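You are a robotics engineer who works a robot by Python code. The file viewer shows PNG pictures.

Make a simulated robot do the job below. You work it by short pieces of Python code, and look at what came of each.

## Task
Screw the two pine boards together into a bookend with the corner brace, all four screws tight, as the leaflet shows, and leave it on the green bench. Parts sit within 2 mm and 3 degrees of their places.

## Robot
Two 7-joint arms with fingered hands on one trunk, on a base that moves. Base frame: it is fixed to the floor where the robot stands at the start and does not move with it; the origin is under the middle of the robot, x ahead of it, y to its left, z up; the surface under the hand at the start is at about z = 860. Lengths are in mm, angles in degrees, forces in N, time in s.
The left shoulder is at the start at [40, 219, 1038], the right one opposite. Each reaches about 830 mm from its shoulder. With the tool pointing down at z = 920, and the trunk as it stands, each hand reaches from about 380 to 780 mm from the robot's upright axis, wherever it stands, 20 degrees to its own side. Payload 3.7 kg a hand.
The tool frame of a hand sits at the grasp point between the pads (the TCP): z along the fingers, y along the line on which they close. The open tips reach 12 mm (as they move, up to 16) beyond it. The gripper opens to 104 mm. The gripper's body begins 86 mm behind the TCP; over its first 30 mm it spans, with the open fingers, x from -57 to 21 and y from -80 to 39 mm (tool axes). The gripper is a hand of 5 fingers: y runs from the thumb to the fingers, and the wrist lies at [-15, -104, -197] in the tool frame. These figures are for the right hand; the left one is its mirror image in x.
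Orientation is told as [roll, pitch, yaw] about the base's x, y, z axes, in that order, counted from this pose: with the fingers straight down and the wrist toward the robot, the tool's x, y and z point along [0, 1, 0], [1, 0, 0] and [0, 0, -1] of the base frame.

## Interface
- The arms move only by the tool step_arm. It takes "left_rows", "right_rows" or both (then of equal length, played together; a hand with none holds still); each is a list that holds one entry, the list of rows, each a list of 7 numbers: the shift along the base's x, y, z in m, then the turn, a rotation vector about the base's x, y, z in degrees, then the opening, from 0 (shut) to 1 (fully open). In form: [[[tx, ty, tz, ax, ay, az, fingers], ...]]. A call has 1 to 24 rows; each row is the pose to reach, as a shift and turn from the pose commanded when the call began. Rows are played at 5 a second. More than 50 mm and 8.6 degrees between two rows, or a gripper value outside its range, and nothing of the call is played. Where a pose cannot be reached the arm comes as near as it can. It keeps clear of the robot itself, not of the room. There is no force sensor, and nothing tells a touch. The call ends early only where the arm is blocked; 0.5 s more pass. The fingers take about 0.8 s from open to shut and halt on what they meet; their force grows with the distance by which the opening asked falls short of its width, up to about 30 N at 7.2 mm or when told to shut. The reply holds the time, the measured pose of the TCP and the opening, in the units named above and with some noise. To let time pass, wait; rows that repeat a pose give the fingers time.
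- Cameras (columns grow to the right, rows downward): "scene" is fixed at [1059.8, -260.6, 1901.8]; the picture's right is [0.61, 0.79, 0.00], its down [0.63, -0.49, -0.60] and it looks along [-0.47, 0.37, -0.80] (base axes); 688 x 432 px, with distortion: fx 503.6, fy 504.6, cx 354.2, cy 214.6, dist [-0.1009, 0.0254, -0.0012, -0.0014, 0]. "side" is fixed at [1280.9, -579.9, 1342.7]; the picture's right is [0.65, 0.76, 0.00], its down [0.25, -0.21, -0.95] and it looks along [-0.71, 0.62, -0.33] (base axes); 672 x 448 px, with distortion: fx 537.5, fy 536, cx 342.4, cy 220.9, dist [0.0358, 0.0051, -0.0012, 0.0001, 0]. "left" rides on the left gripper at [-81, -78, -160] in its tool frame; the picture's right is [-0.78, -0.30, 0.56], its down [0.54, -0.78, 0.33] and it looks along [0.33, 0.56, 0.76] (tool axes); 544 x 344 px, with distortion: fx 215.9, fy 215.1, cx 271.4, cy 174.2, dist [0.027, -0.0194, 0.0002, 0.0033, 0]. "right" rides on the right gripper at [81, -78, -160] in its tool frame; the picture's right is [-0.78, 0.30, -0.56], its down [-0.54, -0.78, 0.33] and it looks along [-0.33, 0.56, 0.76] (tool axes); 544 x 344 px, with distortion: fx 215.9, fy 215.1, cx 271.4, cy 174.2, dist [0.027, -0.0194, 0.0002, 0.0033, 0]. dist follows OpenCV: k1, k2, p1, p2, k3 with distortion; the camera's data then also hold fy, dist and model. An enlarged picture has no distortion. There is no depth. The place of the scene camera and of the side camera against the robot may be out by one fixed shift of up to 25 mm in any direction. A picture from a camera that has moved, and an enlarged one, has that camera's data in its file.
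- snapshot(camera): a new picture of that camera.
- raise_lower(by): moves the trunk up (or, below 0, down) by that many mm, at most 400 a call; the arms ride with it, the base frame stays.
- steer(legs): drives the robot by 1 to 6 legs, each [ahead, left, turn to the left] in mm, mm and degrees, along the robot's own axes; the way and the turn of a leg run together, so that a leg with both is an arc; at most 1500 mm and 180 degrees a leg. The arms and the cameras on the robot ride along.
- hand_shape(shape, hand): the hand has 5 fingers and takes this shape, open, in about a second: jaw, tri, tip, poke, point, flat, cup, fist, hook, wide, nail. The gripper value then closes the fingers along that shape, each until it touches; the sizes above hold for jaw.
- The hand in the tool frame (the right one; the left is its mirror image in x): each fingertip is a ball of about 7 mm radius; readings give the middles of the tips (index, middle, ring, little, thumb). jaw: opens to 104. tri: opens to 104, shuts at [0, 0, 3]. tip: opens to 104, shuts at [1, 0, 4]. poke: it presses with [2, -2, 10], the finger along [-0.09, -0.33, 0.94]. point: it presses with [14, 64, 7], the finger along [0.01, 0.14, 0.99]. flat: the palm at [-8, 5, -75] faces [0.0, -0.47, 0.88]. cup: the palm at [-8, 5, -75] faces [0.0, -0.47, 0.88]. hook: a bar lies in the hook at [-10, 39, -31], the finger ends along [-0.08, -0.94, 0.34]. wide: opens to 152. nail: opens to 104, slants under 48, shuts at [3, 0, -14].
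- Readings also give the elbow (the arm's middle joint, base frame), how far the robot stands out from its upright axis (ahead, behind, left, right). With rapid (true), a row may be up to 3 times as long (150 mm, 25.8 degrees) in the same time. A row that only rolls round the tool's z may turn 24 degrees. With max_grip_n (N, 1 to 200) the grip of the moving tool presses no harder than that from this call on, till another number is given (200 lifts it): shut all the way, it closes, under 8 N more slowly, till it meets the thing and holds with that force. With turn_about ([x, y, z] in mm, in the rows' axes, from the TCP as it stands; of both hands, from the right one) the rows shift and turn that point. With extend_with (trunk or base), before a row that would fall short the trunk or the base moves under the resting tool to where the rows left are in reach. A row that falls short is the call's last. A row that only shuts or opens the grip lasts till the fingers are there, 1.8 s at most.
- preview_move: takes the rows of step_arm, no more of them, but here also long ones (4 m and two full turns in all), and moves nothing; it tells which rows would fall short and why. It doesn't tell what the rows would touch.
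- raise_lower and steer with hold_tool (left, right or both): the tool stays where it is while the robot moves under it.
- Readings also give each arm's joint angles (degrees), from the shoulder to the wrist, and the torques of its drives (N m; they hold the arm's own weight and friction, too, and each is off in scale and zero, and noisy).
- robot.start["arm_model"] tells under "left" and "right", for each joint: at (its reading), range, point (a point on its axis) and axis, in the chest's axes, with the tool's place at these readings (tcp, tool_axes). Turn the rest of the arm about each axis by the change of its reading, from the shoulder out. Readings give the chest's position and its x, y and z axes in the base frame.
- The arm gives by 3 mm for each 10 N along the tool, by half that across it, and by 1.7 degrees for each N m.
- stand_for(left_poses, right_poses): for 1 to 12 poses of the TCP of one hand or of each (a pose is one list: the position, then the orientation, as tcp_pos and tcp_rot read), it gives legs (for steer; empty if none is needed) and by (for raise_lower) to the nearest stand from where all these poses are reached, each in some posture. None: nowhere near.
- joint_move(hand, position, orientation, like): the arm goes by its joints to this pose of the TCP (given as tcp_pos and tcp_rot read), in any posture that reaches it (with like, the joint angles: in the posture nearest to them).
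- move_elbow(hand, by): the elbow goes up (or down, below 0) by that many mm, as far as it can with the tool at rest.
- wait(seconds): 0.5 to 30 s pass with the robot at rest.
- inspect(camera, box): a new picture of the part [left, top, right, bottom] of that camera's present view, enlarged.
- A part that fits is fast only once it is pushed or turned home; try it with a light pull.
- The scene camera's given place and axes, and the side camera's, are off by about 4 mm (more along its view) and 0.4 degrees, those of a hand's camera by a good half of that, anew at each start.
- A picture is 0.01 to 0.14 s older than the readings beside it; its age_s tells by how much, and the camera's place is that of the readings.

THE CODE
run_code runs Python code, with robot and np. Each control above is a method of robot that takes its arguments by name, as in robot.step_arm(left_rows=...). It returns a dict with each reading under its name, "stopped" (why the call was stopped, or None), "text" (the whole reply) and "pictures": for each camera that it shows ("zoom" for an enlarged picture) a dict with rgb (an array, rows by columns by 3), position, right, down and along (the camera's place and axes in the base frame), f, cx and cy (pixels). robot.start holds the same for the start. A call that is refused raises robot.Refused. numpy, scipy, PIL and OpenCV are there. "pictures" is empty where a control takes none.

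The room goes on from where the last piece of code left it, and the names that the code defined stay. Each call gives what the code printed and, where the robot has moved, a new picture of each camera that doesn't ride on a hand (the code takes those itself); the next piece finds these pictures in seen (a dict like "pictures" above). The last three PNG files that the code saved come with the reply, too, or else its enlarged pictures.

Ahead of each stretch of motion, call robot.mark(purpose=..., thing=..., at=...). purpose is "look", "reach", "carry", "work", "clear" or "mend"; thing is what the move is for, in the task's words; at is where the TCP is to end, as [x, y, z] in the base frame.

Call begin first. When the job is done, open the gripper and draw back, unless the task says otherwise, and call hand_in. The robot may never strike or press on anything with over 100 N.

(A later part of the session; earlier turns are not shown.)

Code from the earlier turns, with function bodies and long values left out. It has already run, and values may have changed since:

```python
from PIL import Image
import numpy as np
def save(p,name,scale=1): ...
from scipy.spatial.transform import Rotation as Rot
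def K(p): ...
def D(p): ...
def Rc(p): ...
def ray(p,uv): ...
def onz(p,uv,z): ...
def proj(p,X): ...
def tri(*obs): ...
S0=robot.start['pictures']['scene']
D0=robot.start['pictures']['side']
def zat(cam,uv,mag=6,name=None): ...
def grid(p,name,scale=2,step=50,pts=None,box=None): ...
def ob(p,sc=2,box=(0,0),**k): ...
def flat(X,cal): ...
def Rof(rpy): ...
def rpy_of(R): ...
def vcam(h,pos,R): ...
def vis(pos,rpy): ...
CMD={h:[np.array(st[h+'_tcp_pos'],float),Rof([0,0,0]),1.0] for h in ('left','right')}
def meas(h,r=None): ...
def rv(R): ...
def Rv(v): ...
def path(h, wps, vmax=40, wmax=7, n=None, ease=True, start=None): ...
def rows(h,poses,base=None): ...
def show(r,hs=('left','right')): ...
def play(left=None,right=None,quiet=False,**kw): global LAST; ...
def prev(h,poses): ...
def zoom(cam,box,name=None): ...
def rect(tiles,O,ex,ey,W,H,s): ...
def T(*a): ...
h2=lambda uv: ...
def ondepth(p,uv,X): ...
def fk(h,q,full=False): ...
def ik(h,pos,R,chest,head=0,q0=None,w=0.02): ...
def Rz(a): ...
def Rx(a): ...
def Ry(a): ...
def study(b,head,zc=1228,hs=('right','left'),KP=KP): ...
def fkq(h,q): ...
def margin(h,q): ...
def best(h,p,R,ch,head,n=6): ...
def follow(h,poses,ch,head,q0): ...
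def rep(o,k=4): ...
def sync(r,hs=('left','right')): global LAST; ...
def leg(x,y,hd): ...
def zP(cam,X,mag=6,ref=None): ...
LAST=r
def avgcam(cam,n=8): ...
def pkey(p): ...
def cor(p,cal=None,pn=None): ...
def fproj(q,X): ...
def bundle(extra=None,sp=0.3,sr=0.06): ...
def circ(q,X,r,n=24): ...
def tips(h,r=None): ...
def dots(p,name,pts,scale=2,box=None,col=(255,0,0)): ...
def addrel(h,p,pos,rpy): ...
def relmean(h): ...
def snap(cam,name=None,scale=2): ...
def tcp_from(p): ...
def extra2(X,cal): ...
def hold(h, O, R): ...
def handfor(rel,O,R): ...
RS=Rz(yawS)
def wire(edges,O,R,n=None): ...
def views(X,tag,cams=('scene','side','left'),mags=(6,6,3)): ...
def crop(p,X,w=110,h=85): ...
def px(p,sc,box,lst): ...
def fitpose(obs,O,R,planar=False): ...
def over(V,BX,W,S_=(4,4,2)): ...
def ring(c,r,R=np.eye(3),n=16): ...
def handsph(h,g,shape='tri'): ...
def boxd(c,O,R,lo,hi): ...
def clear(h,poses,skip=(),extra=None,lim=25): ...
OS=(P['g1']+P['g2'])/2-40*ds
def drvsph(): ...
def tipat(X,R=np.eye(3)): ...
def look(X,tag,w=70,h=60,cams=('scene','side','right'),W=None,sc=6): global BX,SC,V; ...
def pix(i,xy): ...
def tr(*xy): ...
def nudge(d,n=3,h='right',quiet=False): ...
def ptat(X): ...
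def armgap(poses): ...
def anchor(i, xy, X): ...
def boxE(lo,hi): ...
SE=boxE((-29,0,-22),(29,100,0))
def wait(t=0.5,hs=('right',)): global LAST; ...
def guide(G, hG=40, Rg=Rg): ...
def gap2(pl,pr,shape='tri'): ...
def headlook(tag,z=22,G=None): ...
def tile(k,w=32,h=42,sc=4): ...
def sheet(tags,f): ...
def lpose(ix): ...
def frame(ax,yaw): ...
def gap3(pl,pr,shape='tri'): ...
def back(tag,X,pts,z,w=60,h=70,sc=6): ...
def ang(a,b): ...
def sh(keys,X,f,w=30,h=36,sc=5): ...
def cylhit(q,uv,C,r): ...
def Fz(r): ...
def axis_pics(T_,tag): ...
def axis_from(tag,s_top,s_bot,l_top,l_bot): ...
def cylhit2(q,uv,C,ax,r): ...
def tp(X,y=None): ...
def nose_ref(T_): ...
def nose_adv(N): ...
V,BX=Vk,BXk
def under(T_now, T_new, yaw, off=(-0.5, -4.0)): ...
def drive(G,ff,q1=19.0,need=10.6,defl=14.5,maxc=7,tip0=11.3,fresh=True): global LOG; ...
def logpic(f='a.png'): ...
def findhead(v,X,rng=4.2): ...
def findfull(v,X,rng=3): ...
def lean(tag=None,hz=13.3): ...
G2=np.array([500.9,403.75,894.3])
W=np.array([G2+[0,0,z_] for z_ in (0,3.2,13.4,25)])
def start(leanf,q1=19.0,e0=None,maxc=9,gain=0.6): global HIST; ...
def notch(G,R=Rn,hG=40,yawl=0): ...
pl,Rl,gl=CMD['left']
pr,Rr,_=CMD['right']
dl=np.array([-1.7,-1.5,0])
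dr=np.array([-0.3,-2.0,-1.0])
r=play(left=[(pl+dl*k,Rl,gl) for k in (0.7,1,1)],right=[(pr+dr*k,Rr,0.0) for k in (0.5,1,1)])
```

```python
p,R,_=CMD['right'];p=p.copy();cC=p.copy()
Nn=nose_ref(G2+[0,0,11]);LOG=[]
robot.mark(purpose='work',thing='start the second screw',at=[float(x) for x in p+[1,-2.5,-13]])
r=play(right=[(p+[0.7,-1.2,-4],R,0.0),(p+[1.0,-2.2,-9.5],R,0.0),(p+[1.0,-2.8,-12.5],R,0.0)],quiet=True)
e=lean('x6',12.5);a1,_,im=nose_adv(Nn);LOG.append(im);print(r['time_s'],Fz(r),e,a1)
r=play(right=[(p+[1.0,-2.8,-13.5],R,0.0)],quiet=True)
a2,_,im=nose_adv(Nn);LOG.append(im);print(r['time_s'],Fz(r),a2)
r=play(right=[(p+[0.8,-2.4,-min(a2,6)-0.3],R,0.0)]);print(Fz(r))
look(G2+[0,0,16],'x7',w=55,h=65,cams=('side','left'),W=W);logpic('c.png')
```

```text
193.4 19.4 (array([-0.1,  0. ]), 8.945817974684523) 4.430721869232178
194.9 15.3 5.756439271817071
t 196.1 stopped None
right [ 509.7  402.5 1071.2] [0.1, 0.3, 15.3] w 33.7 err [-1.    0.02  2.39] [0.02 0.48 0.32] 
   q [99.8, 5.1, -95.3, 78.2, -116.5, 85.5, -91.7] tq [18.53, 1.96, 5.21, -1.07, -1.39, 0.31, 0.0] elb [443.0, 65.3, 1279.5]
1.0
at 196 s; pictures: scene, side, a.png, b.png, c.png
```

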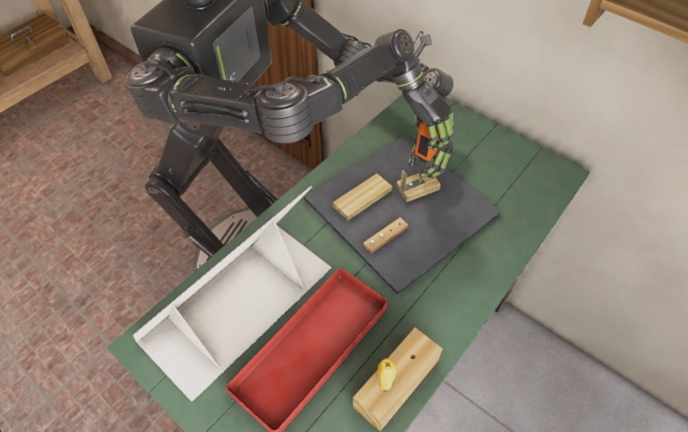

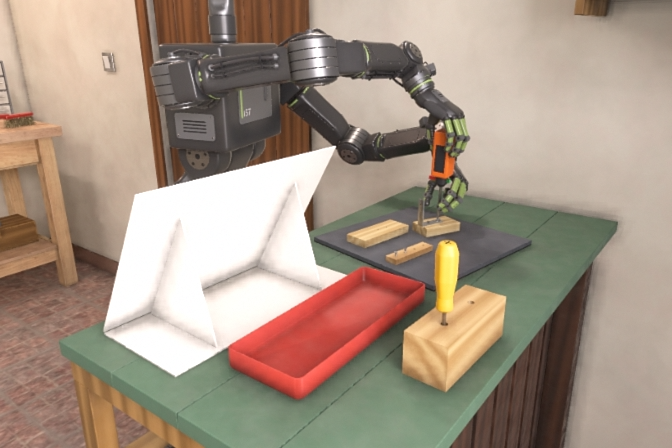

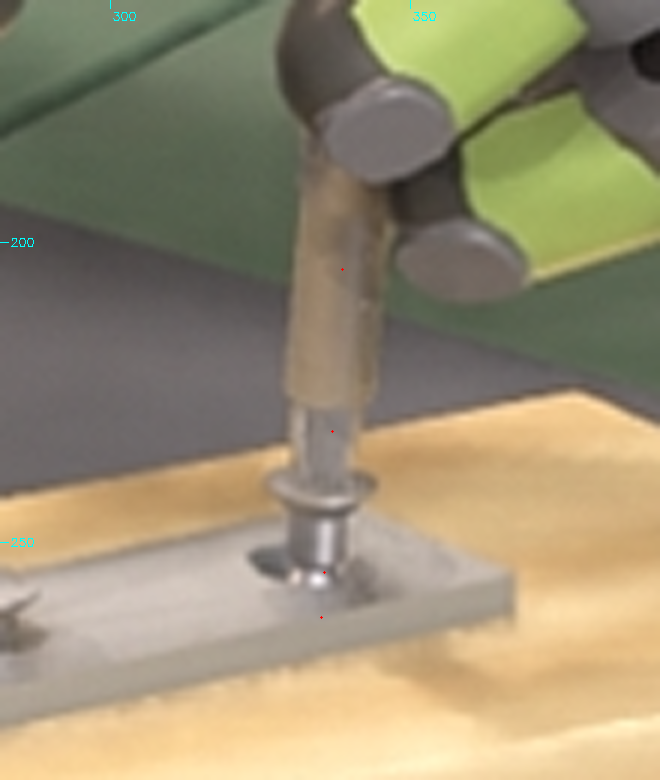

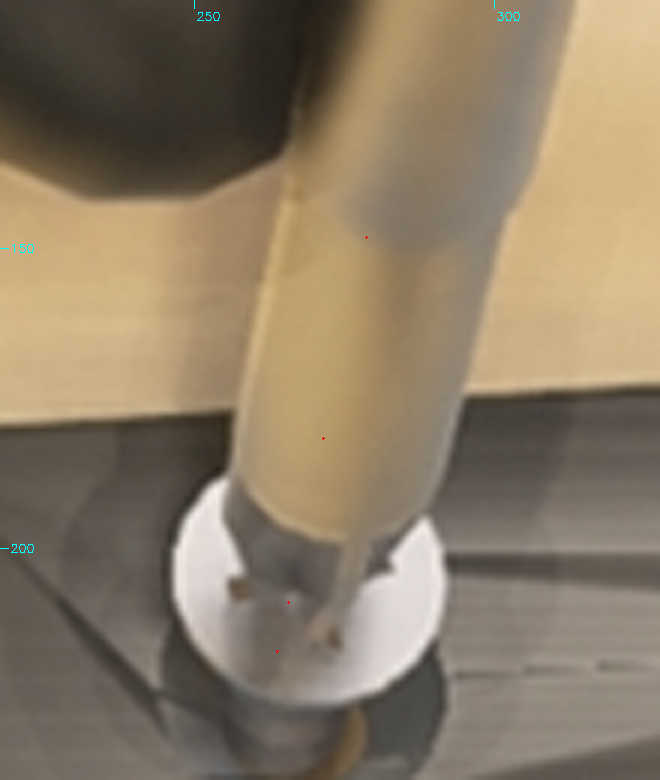

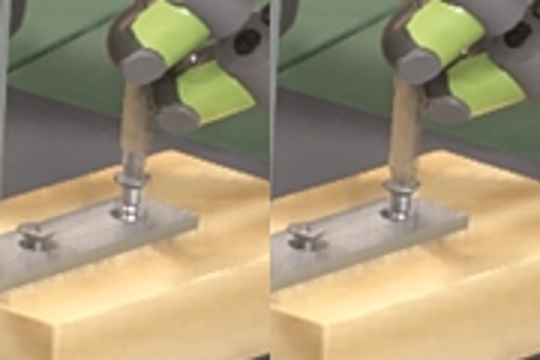

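```python
look([503,405,893],'y1',w=190,h=130,cams=('scene','side'),sc=3)
print(OS,rpy_of(RS) if False else np.round(RS,3)); print(np.array(SE).reshape(-1,3).min(0),np.array(SE).reshape(-1,3).max(0))
```

```text
[502.51 348.11 894.19] [[ 1.    0.02  0.  ]
 [-0.02  1.   -0.  ]
 [-0.    0.    1.  ]]
[-29   0 -22] [ 29 100   0]
at 196 s; pictures: a.png, b.png
```

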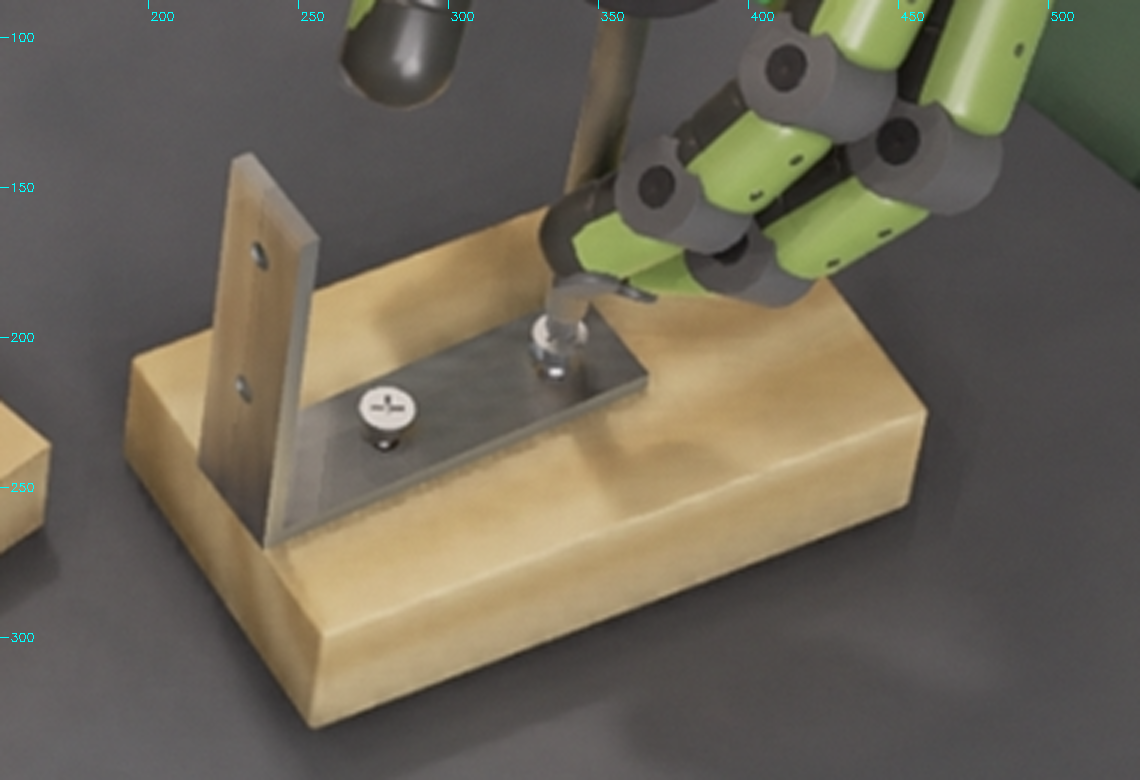

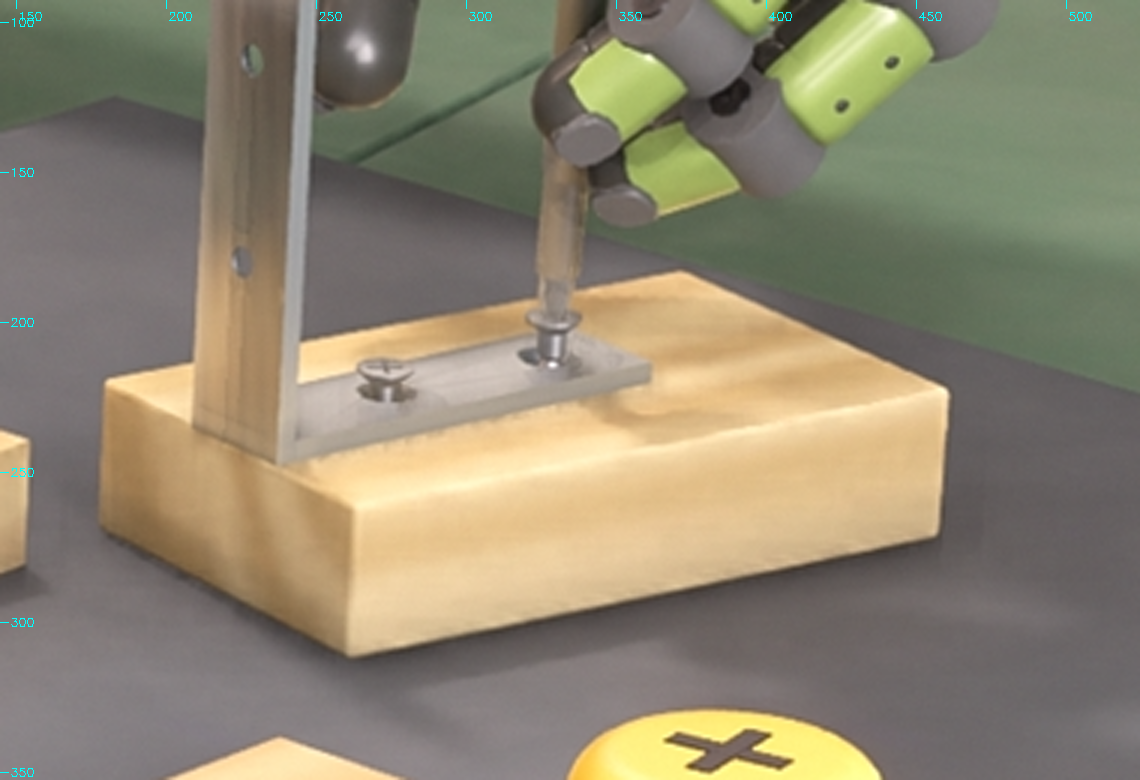

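```python
def fitb(o0,o1,O,R,planar=True,o2=()):
    obs=[(V[0],np.array(m,float),np.array(pix(0,u))) for m,u in o0]+[(V[1],np.array(m,float),np.array(pix(1,u))) for m,u in o1]+[(V[2],np.array(m,float),np.array(pix(2,u))) for m,u in o2]
    O2,R2=fitpose(obs,O,R,planar);print(np.round(O2,2),np.round(Rot.from_matrix(R2).as_euler('xyz',degrees=True),2));return O2,R2
hw=28.8
OS2,RS2=fitb([((-hw,0,0),(133,358)),((hw,0,0),(323,634)),((hw,99.5,0),(928,410))],[((-hw,0,0),(106,380)),((hw,0,0),(356,507)),((hw,99.5,0),(949,390)),((-hw,99.5,0),(681,270))],OS,RS)
print(tr((387,408),(385,372)),tr((559,333),(553,320)),OS2+RS2@[0,26,0],OS2+RS2@[0,54,0])
yb=np.degrees(np.arctan2(RS2[1,0],RS2[0,0]))
HL4=OS2+RS2@[0,84.5,0]+[1.0,0,0];HL4[2]=889.3;Rh4=Rof([-37,0,yb])
pl,Rl,gl=CMD['left']
pL=path('left',[(pl+[6,5,0],Rl,0.45),(HL4+[0,-1,26],Rof([-38,0,yb]),0.7),(HL4,Rh4,0.7)],vmax=22,wmax=5)
pL+=[(HL4,Rh4,g) for g in (0.6,0.54,0.48,0.42)]
for x in pL[:5]: gap2([x],[tuple(CMD['right'])])
prev('left',pL);print(HL4,yb,len(pL))
```

```text
res [-0.3 -0.2  0.3  0.8  0.1 -0.2 -0.9 -0.1 -0.  -0.1 -0.1 -0.5  0.8 -0.1]
[487.41 352.21 894.19] [  0.     0.   -12.79]
(array([492.52, 377.87, 899.64]), [0.1, 0.1]) (array([498.9 , 405.05, 902.62]), [0.1, 0.1]) [493.17 377.57 894.19] [499.37 404.87 894.19]
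gap (np.float64(11.9), 0, (np.int64(9), np.int64(27)))
gap (np.float64(23.6), 0, (np.int64(9), np.int64(27)))
gap (np.float64(34.0), 0, (np.int64(9), np.int64(26)))
gap (np.float64(38.1), 0, (np.int64(9), np.int64(26)))
gap (np.float64(39.9), 0, (np.int64(9), np.int64(25)))
every row is in reach
left fingertips at the last pose, as now bent (base frame): [[525.0, 422.0, 891.0], [527.0, 435.0, 881.0], [511.0, 489.0, 919.0], [512.0, 501.0, 917.0], [483.0, 438.0, 887.0]]
[507.12 434.62 889.3 ] -12.790515263646336 10
at 196 s; pictures: scene, side
```

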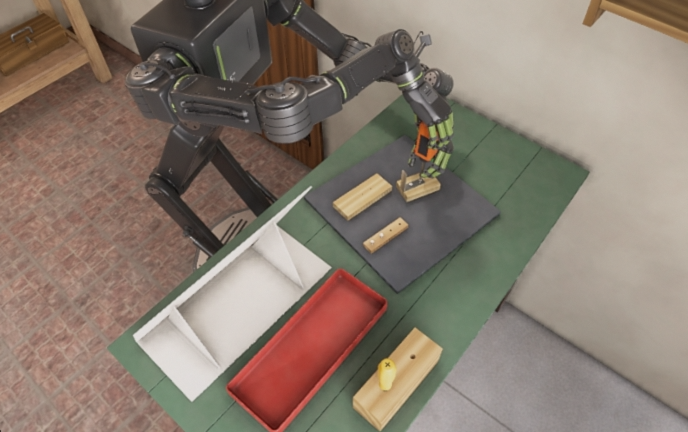

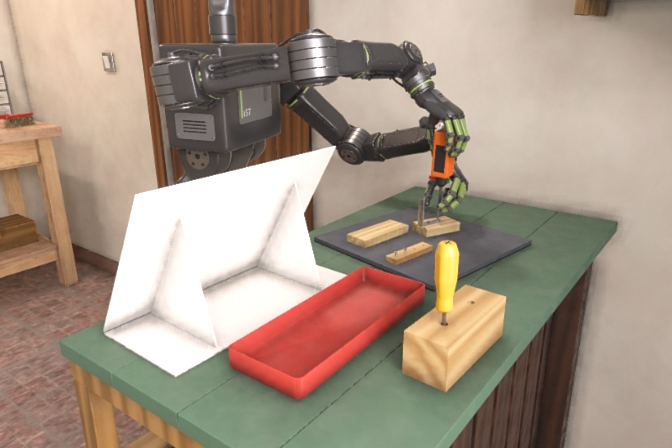

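```python
G1=OS2+RS2@[0,26,0];G2=OS2+RS2@[0,54,0];G1[2]=G2[2]=894.3;W=np.array([G2+[0,0,z_] for z_ in (0,3.2,13.4,25)])
Tn=np.array([499.3,404.9,900.6])
p1,R1_=under(Tn,Tn,15.0,off=(-2.5,-4));print(p1,rpy_of(R1_),CMD['right'][0])
pR=path('right',[(p1,R1_,0.0)],n=5)
robot.mark(purpose='reach',thing='hold the short board',at=[float(x) for x in HL4])
r=play(left=pL,right=pR);print(Fz(r),r['left_fingertips'],r['right_fingertips'])
look(G2+[0,0,12],'y2',w=55,h=65,cams=('side','left'),W=W)
a=zP('side',G2+[0,0,110],2.2,D0);dots(a,'c.png',proj(cor(a),np.array([G2+[0,0,z] for z in range(0,240,20)])),scale=2)
```

```text
[ 500.68  409.41 1069.15] [-3.21 -2.83 15.19] [ 510.7   402.48 1068.81]
t 199.4 stopped None
left [506.8 434.8 888.9] [-37.1, -0.1, -12.9] w 46.5 err [-0.32  0.18 -0.4 ] [-0.12 -0.08 -0.11] 
   q [52.3, 12.4, -29.1, 45.2, 78.3, -75.1, -24.4] tq [11.39, 1.21, 2.81, 4.16, 0.27, 0.04, -0.1] elb [156.2, 484.6, 1050.2]
right [ 498.6  410.6 1071.5] [-3.0, -2.6, 15.3] w 32.2 err [-2.08  1.19  2.35] [0.14 0.28 0.12] 
   q [100.7, 1.4, -97.1, 77.4, -117.9, 88.0, -90.4] tq [18.73, 1.72, 5.98, -1.14, -1.25, 0.28, -0.1] elb [436.8, 83.8, 1284.3]
0.6 [[-8.0, 34.3, 4.6], [9.2, 34.2, 3.9], [25.3, -6.6, -63.1], [36.5, -6.0, -69.1], [-0.3, -32.7, 3.1]] [[7.0, 26.0, 4.1], [-11.3, 27.6, 3.8], [-28.0, 29.5, 1.8], [-43.1, 23.8, -12.3], [-4.5, -22.6, 2.2]]
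at 199 s; pictures: scene, side, a.png, b.png, c.png
```

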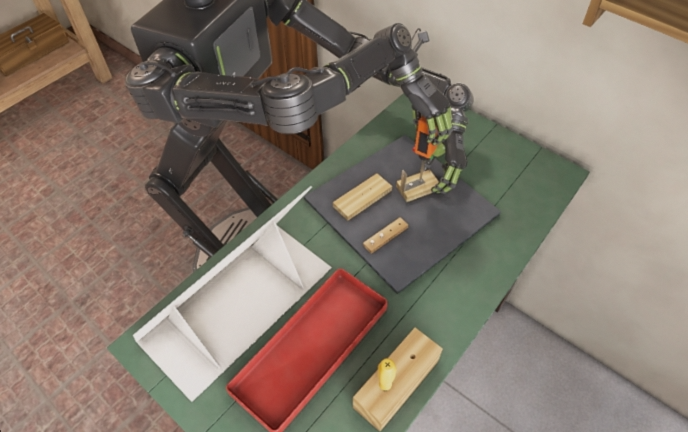

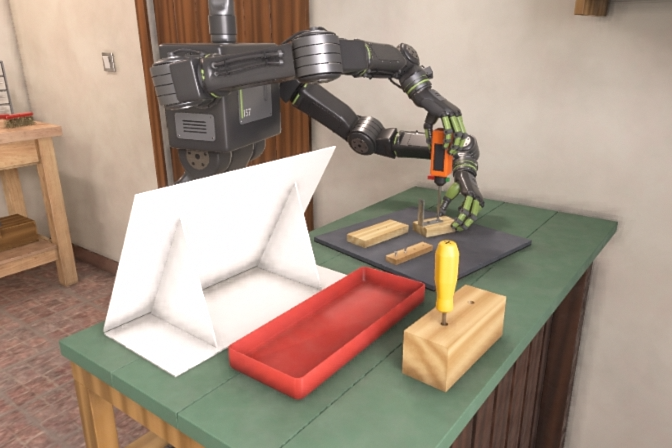

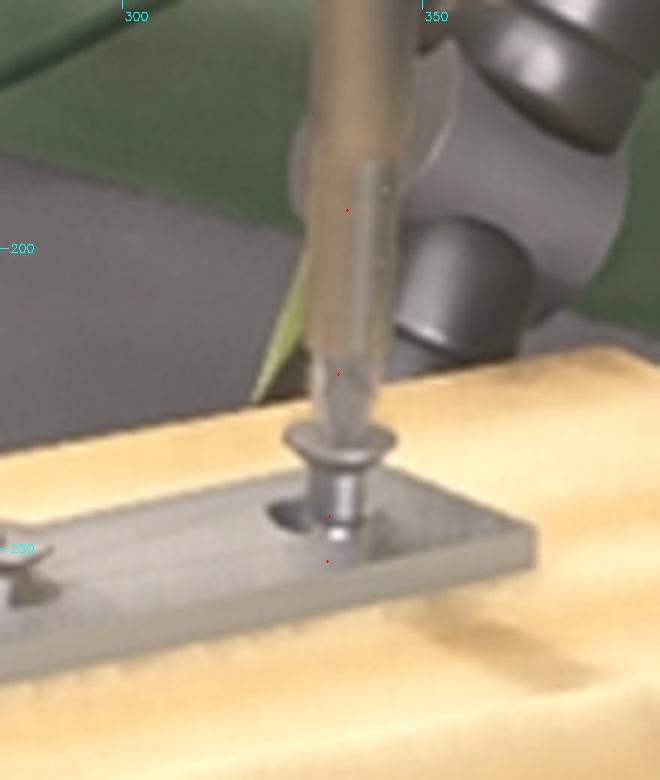

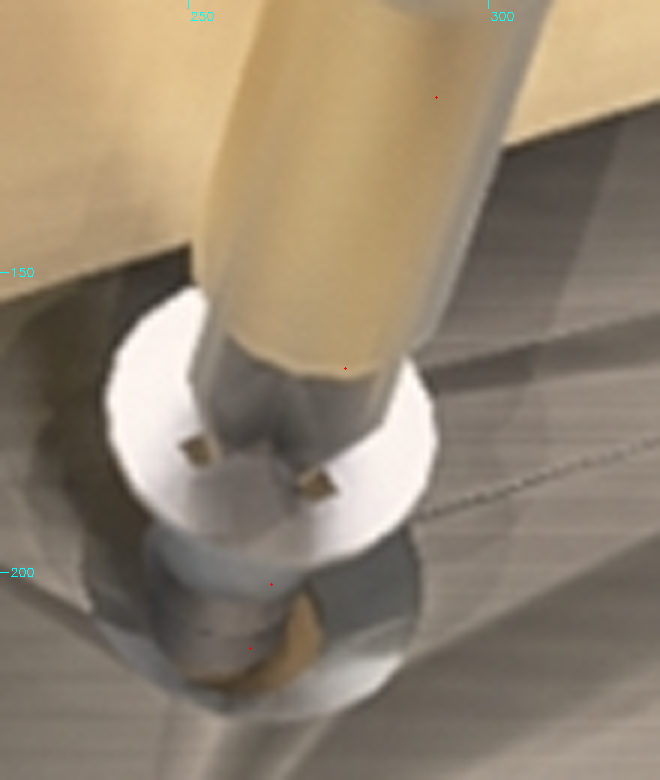

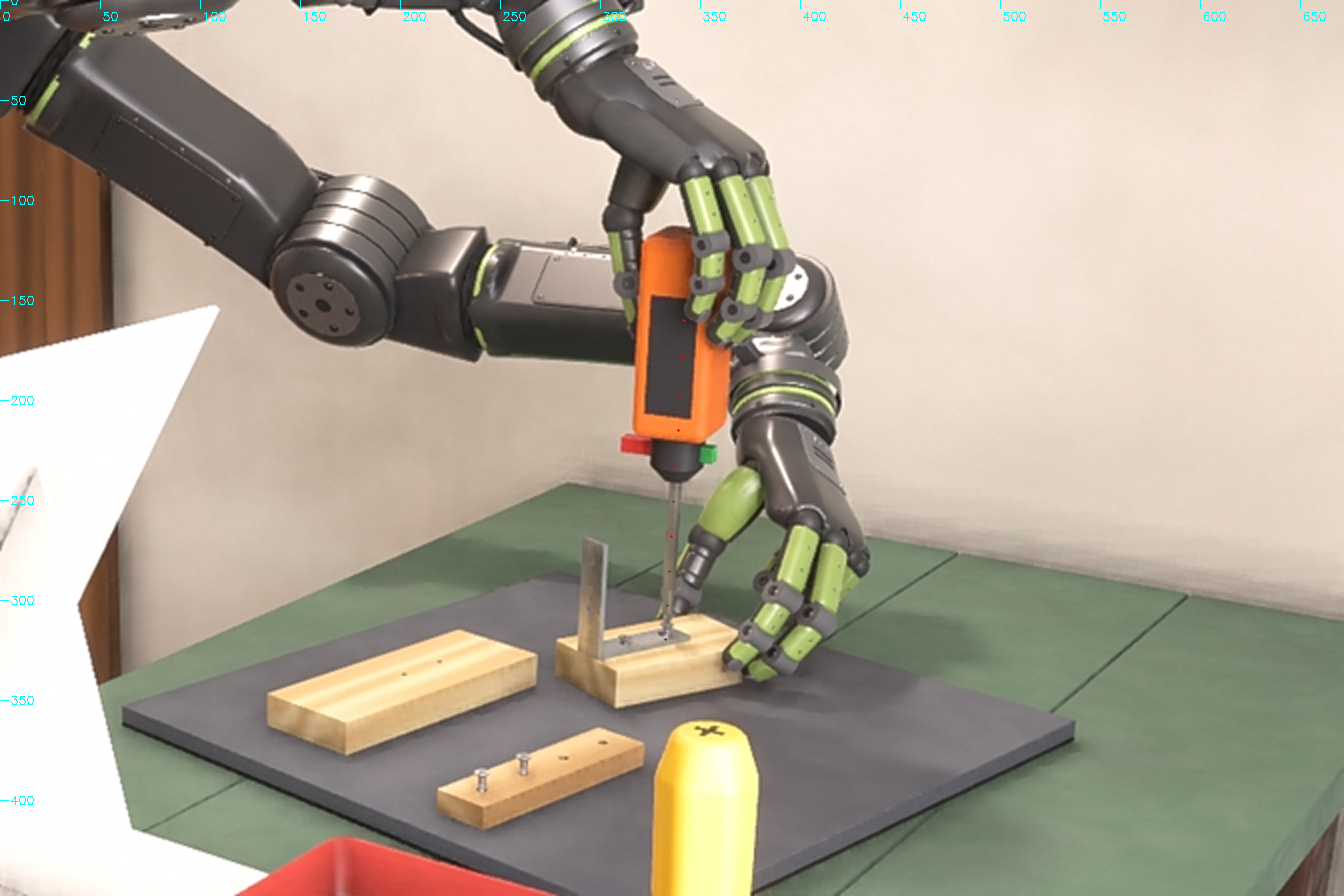

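```python
b=zP('left',OS2+RS2@[0,30,0],5);save(b,'a.png',2)
look(OS2+RS2@[0,25,5],'y3',w=110,h=70,cams=('scene','side'),sc=6)
save(b,'c.png',2)
```

```text
at 199 s; pictures: a.png, b.png, c.png
```

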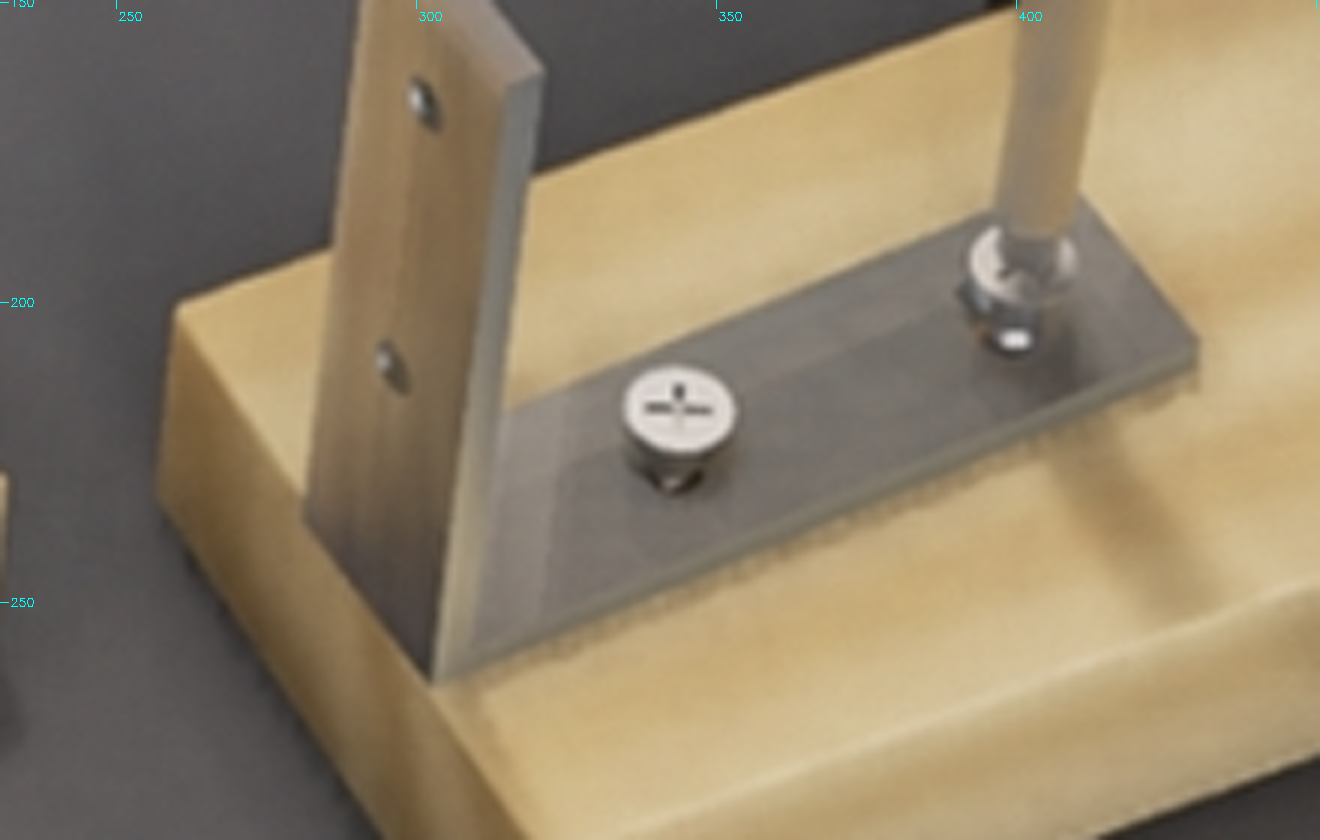

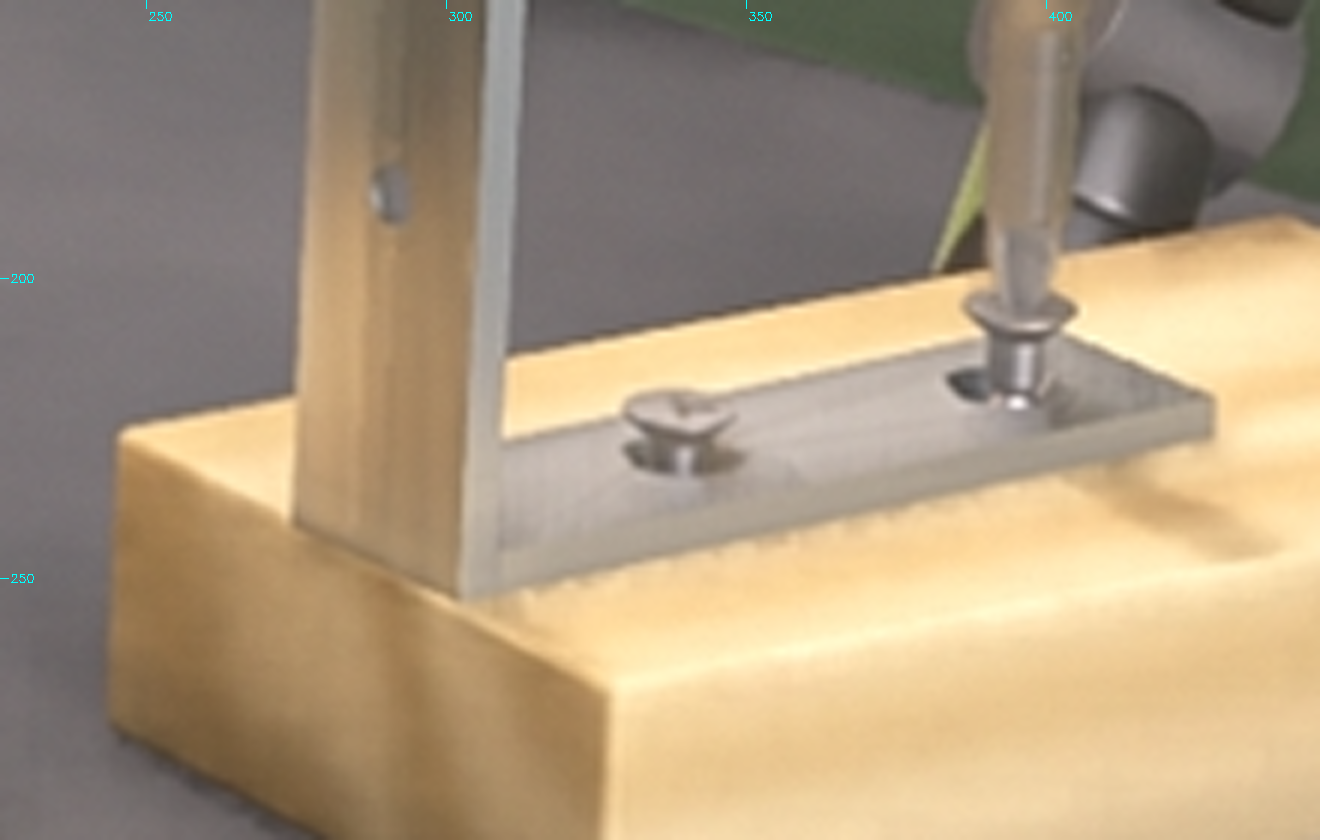

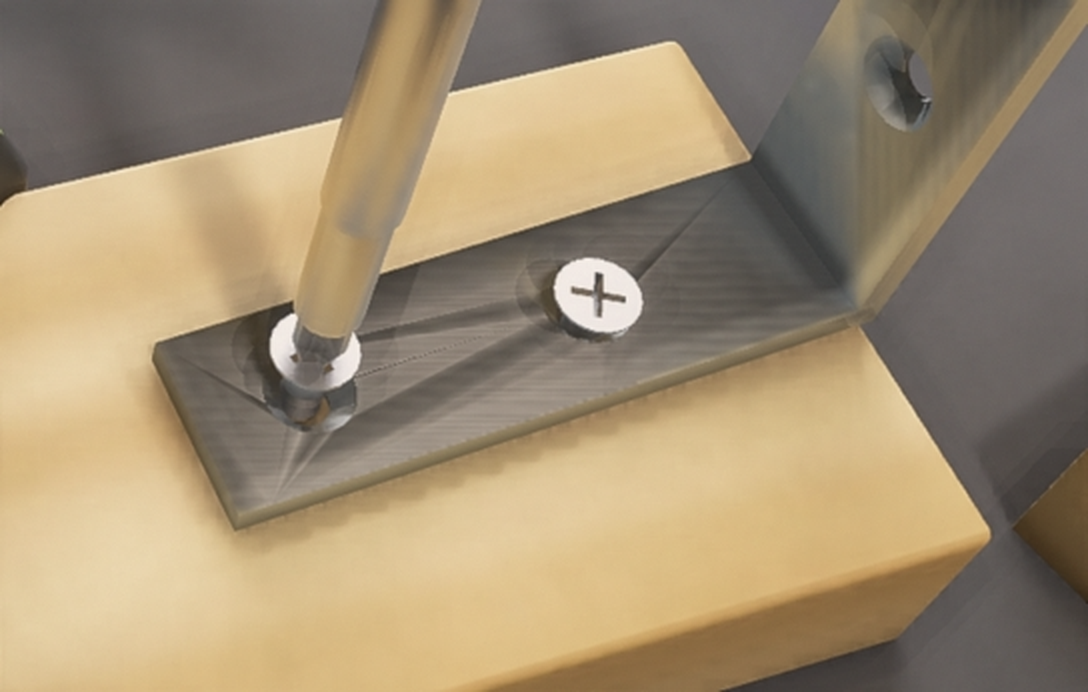

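```python
robot.mark(purpose='work',thing='drive the second screw tight',at=[float(x) for x in CMD['right'][0]+[0,0,-7]])
pb,Rb,adv=drive(G2,[0,0],need=7,defl=16,tip0=7,fresh=False)
play(right=[(pb+[0,0,z],Rb,0.0) for z in (-10,-3,5,9)])
look(G2+[0,-10,6],'y4',w=90,h=60,cams=('side','left'),W=W);logpic('c.png')
print(LAST['right_fingertips'],LAST['left_fingertips'])
```

```text
0 t 200.7 F 29.7 adv 2.63 0.97 z [501.1, 411.8, 1067.7] [-3.1, -3.5, 15.8] [1.67, 0.18, 0.02]
1 t 202.1 F 30.6 adv 7.26 0.95 z [501.4, 411.0, 1063.0] [-3.0, -3.6, 15.7] [1.93, 0.26, 0.11]
2 t 203.4 F 29.1 adv 8.46 0.89 z [503.5, 410.1, 1059.5] [-3.0, -4.2, 16.1] [2.39, 0.29, 0.32]
3 t 204.1 F 28.8 adv 8.24 0.89 z [502.3, 412.2, 1059.3] [-3.0, -4.3, 15.9] [2.33, 0.27, 0.23]
t 205.3 stopped None
right [ 500.3  409.4 1079. ] [-3.3, -2.9, 15.1] w 31.8 err [-0.38 -0.01  0.85] [-0.07 -0.09 -0.1 ] 
   q [101.6, 1.3, -97.0, 77.3, -117.4, 88.5, -90.6] tq [18.94, 1.46, 6.25, -0.95, -1.12, 0.13, -0.01] elb [434.3, 84.5, 1290.4]
[[6.5, 23.7, 3.7], [-10.1, 29.7, 3.8], [-28.0, 33.4, 0.3], [-43.1, 23.8, -12.3], [-14.3, -22.1, 0.7]] [[-7.9, 32.7, 4.1], [8.3, 33.2, 3.2], [25.9, -3.7, -64.3], [36.9, -5.3, -70.2], [0.0, -34.3, 3.2]]
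at 205 s; pictures: scene, side, a.png, b.png, c.png
```

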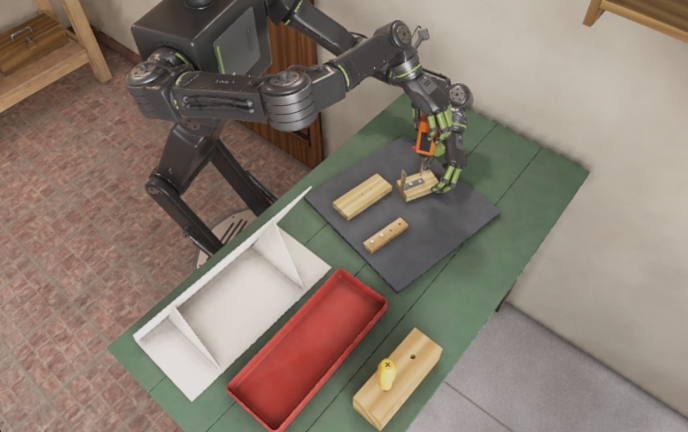

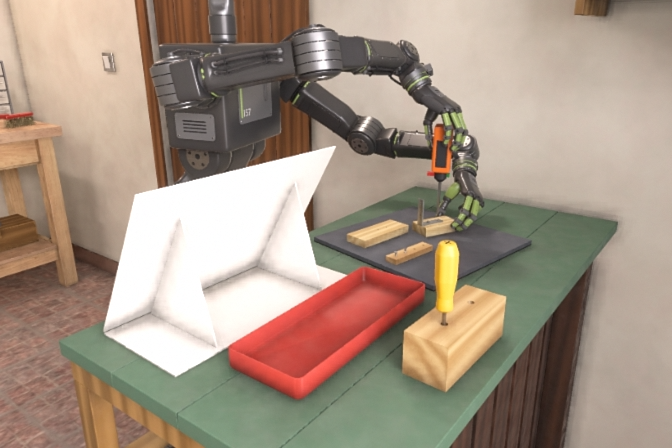

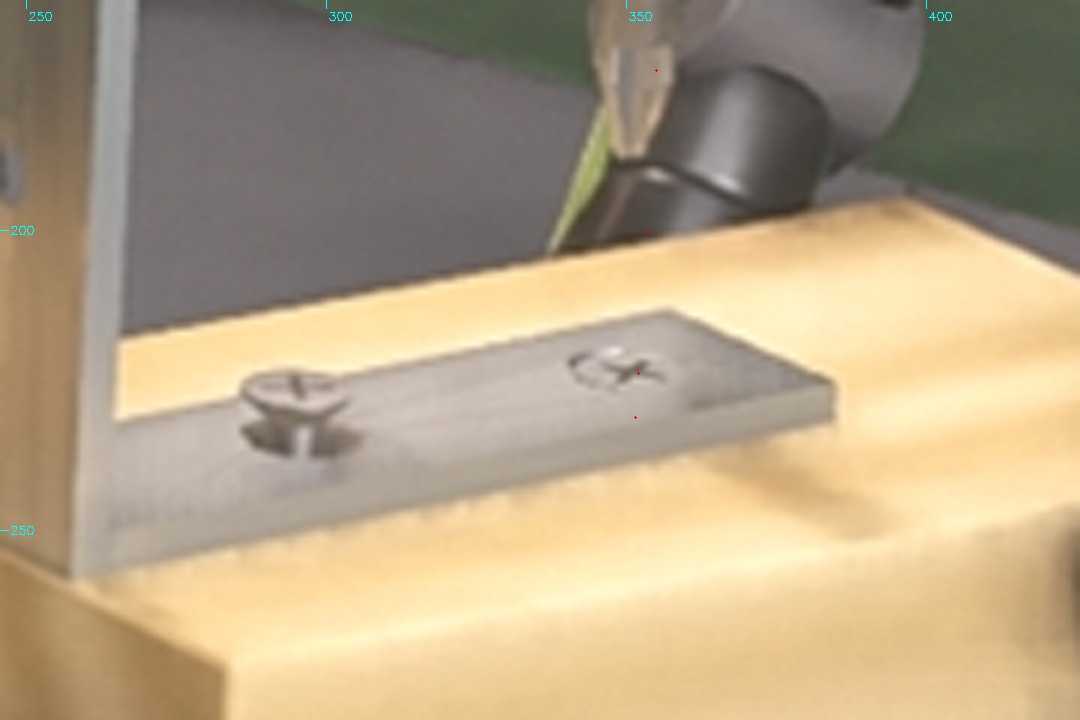

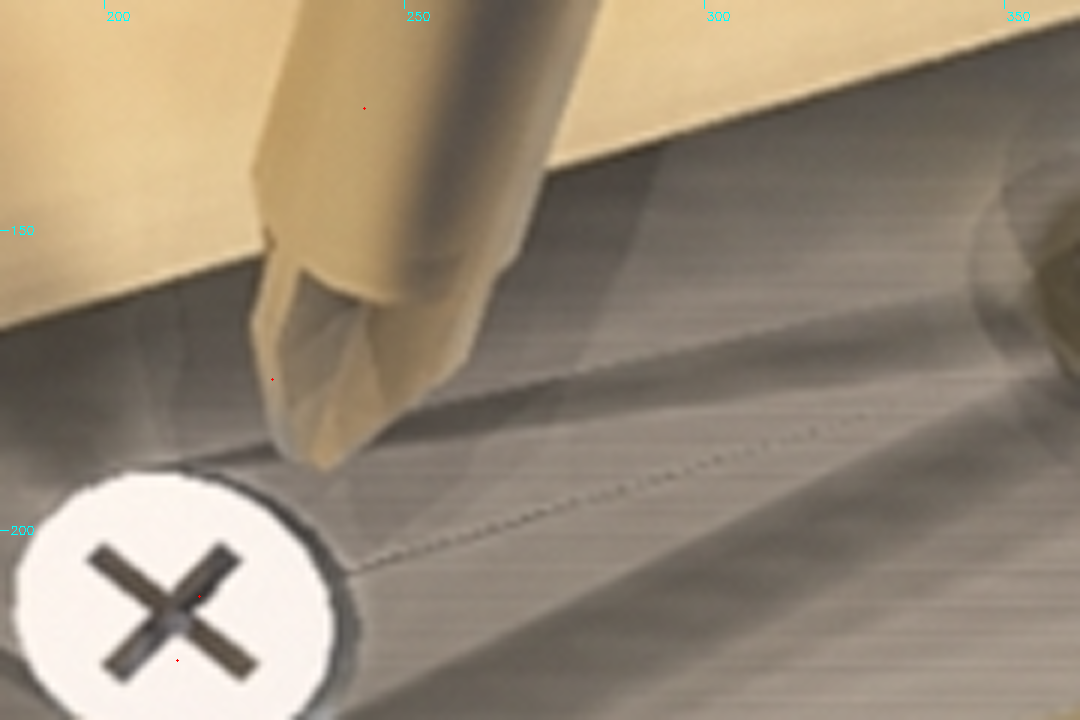

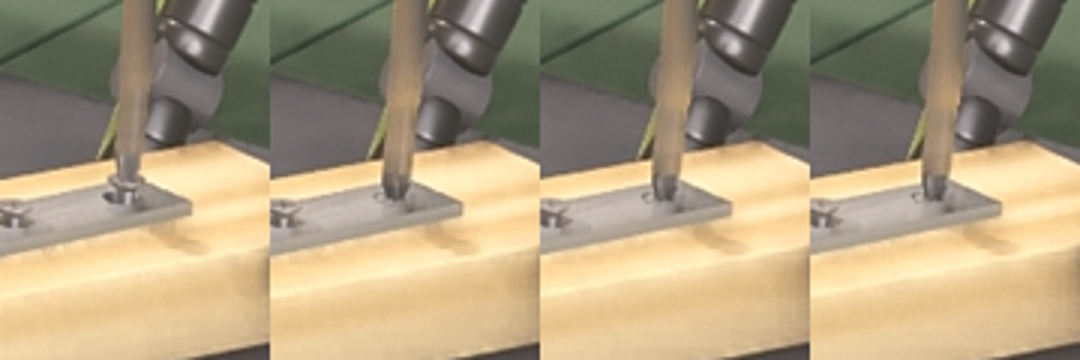

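```python
tip=tr((632,157),(322,455));print(tip)
Vk,BXk=V,BX
a=zP('side',[500,408,1080],4.5,D0);save(a,'a.png',2)
a2=zP('scene',[500,408,1080],5,S0);save(a2,'b.png',2)
s=snap('right');Image.fromarray(s['rgb']).resize((1088,688),Image.BICUBIC).save('c.png')
```

```text
(array([495.71, 407.18, 911.63]), [0.1, 0.1])
at 205 s; pictures: a.png, b.png, c.png
```

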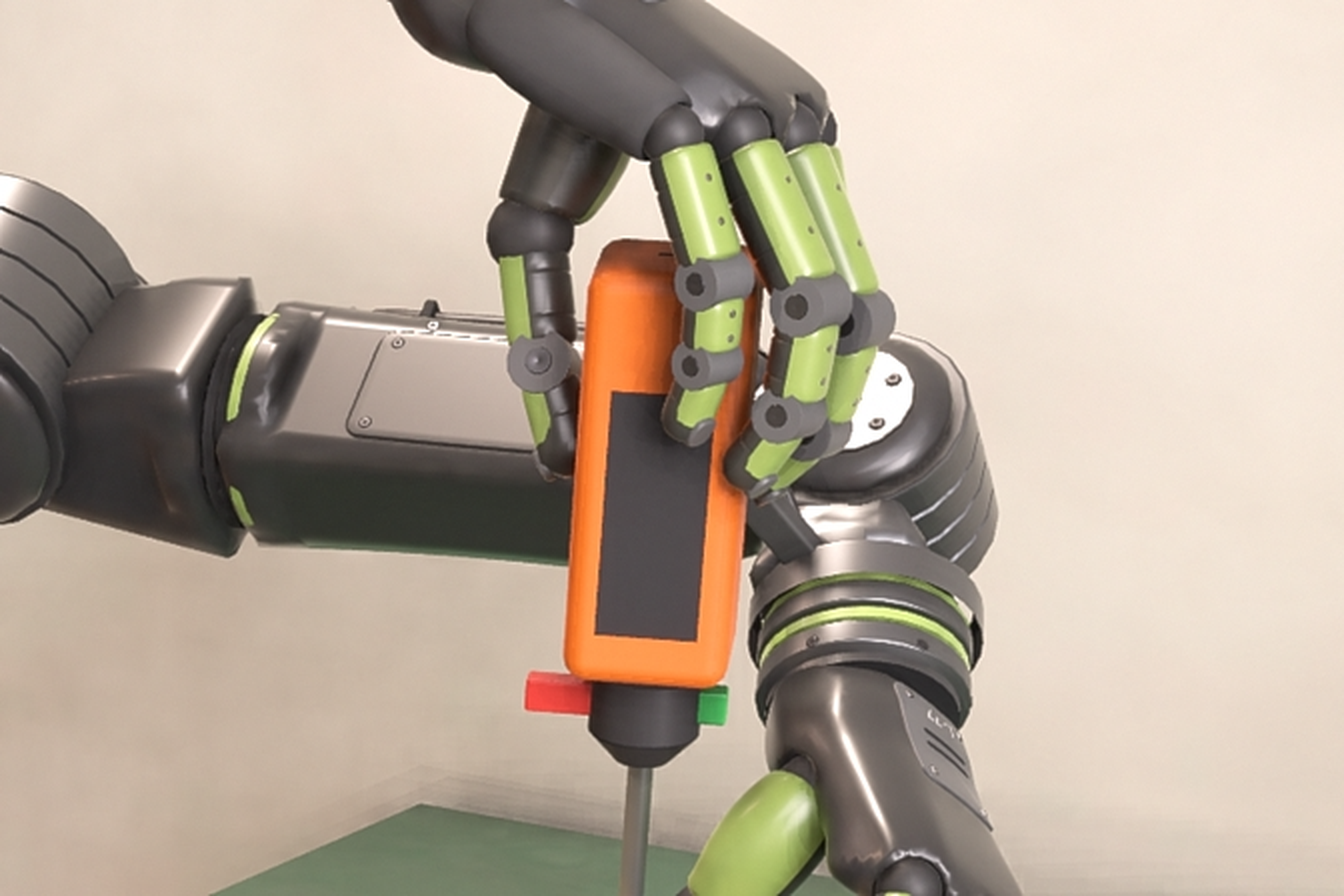

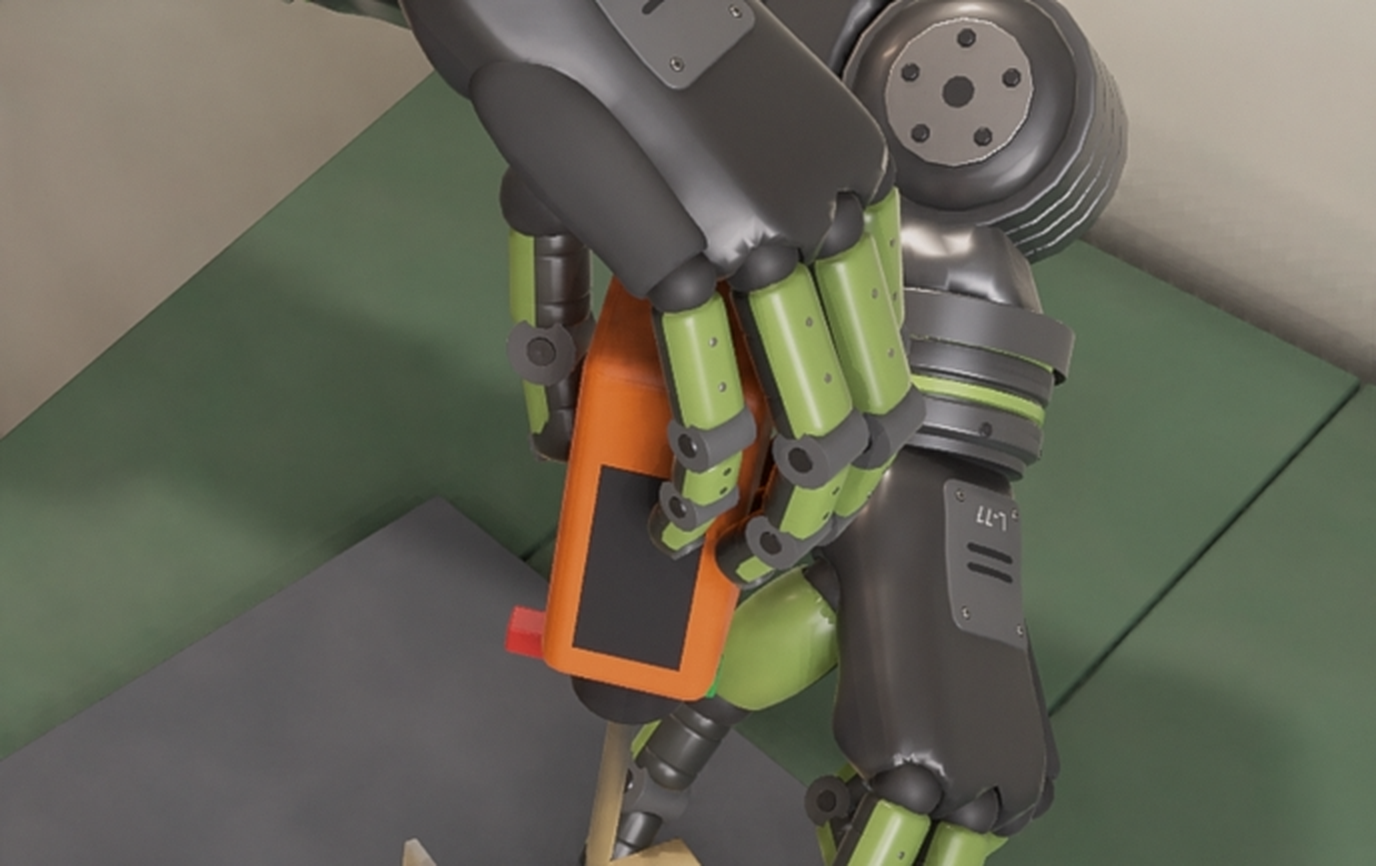

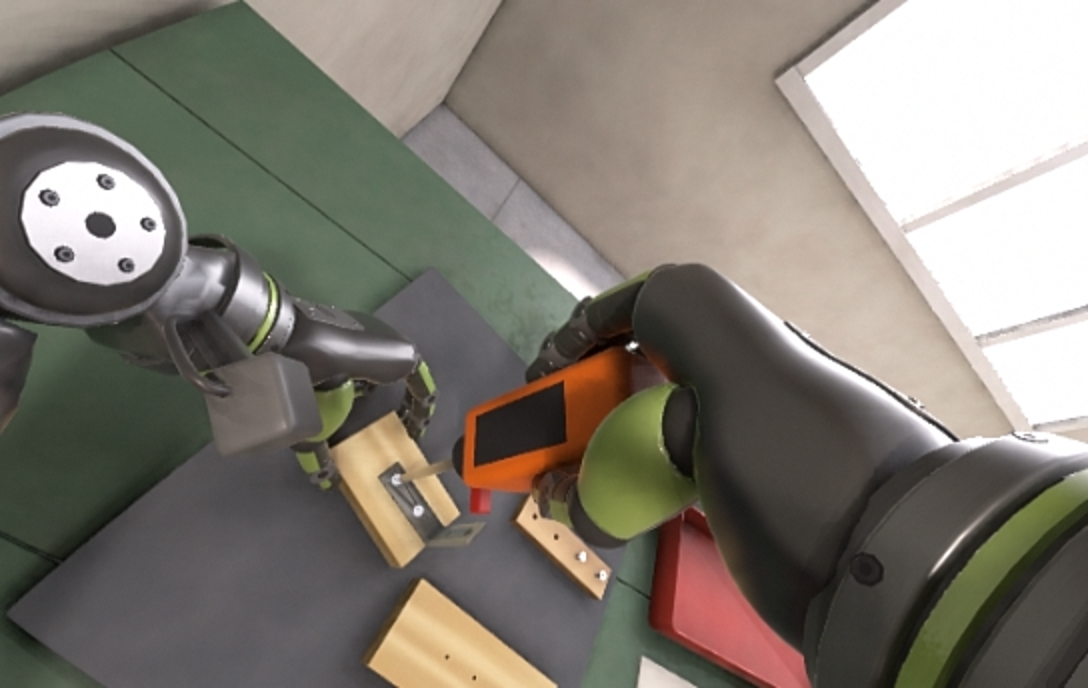

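```python
print(CMD['right'][0], rpy_of(CMD['right'][1]), CMD['left'][0], rpy_of(CMD['left'][1]))
p=snap('scene'); save(p,'a.png',2)
p=snap('side'); save(p,'b.png',2)
p=snap('left'); save(p,'c.png',2)
```

```text
[ 500.68  409.41 1078.15] [-3.21 -2.83 15.19] [507.12 434.62 889.3 ] [-37.     0.   -12.79]
at 205 s; pictures: a.png, b.png, c.png
```

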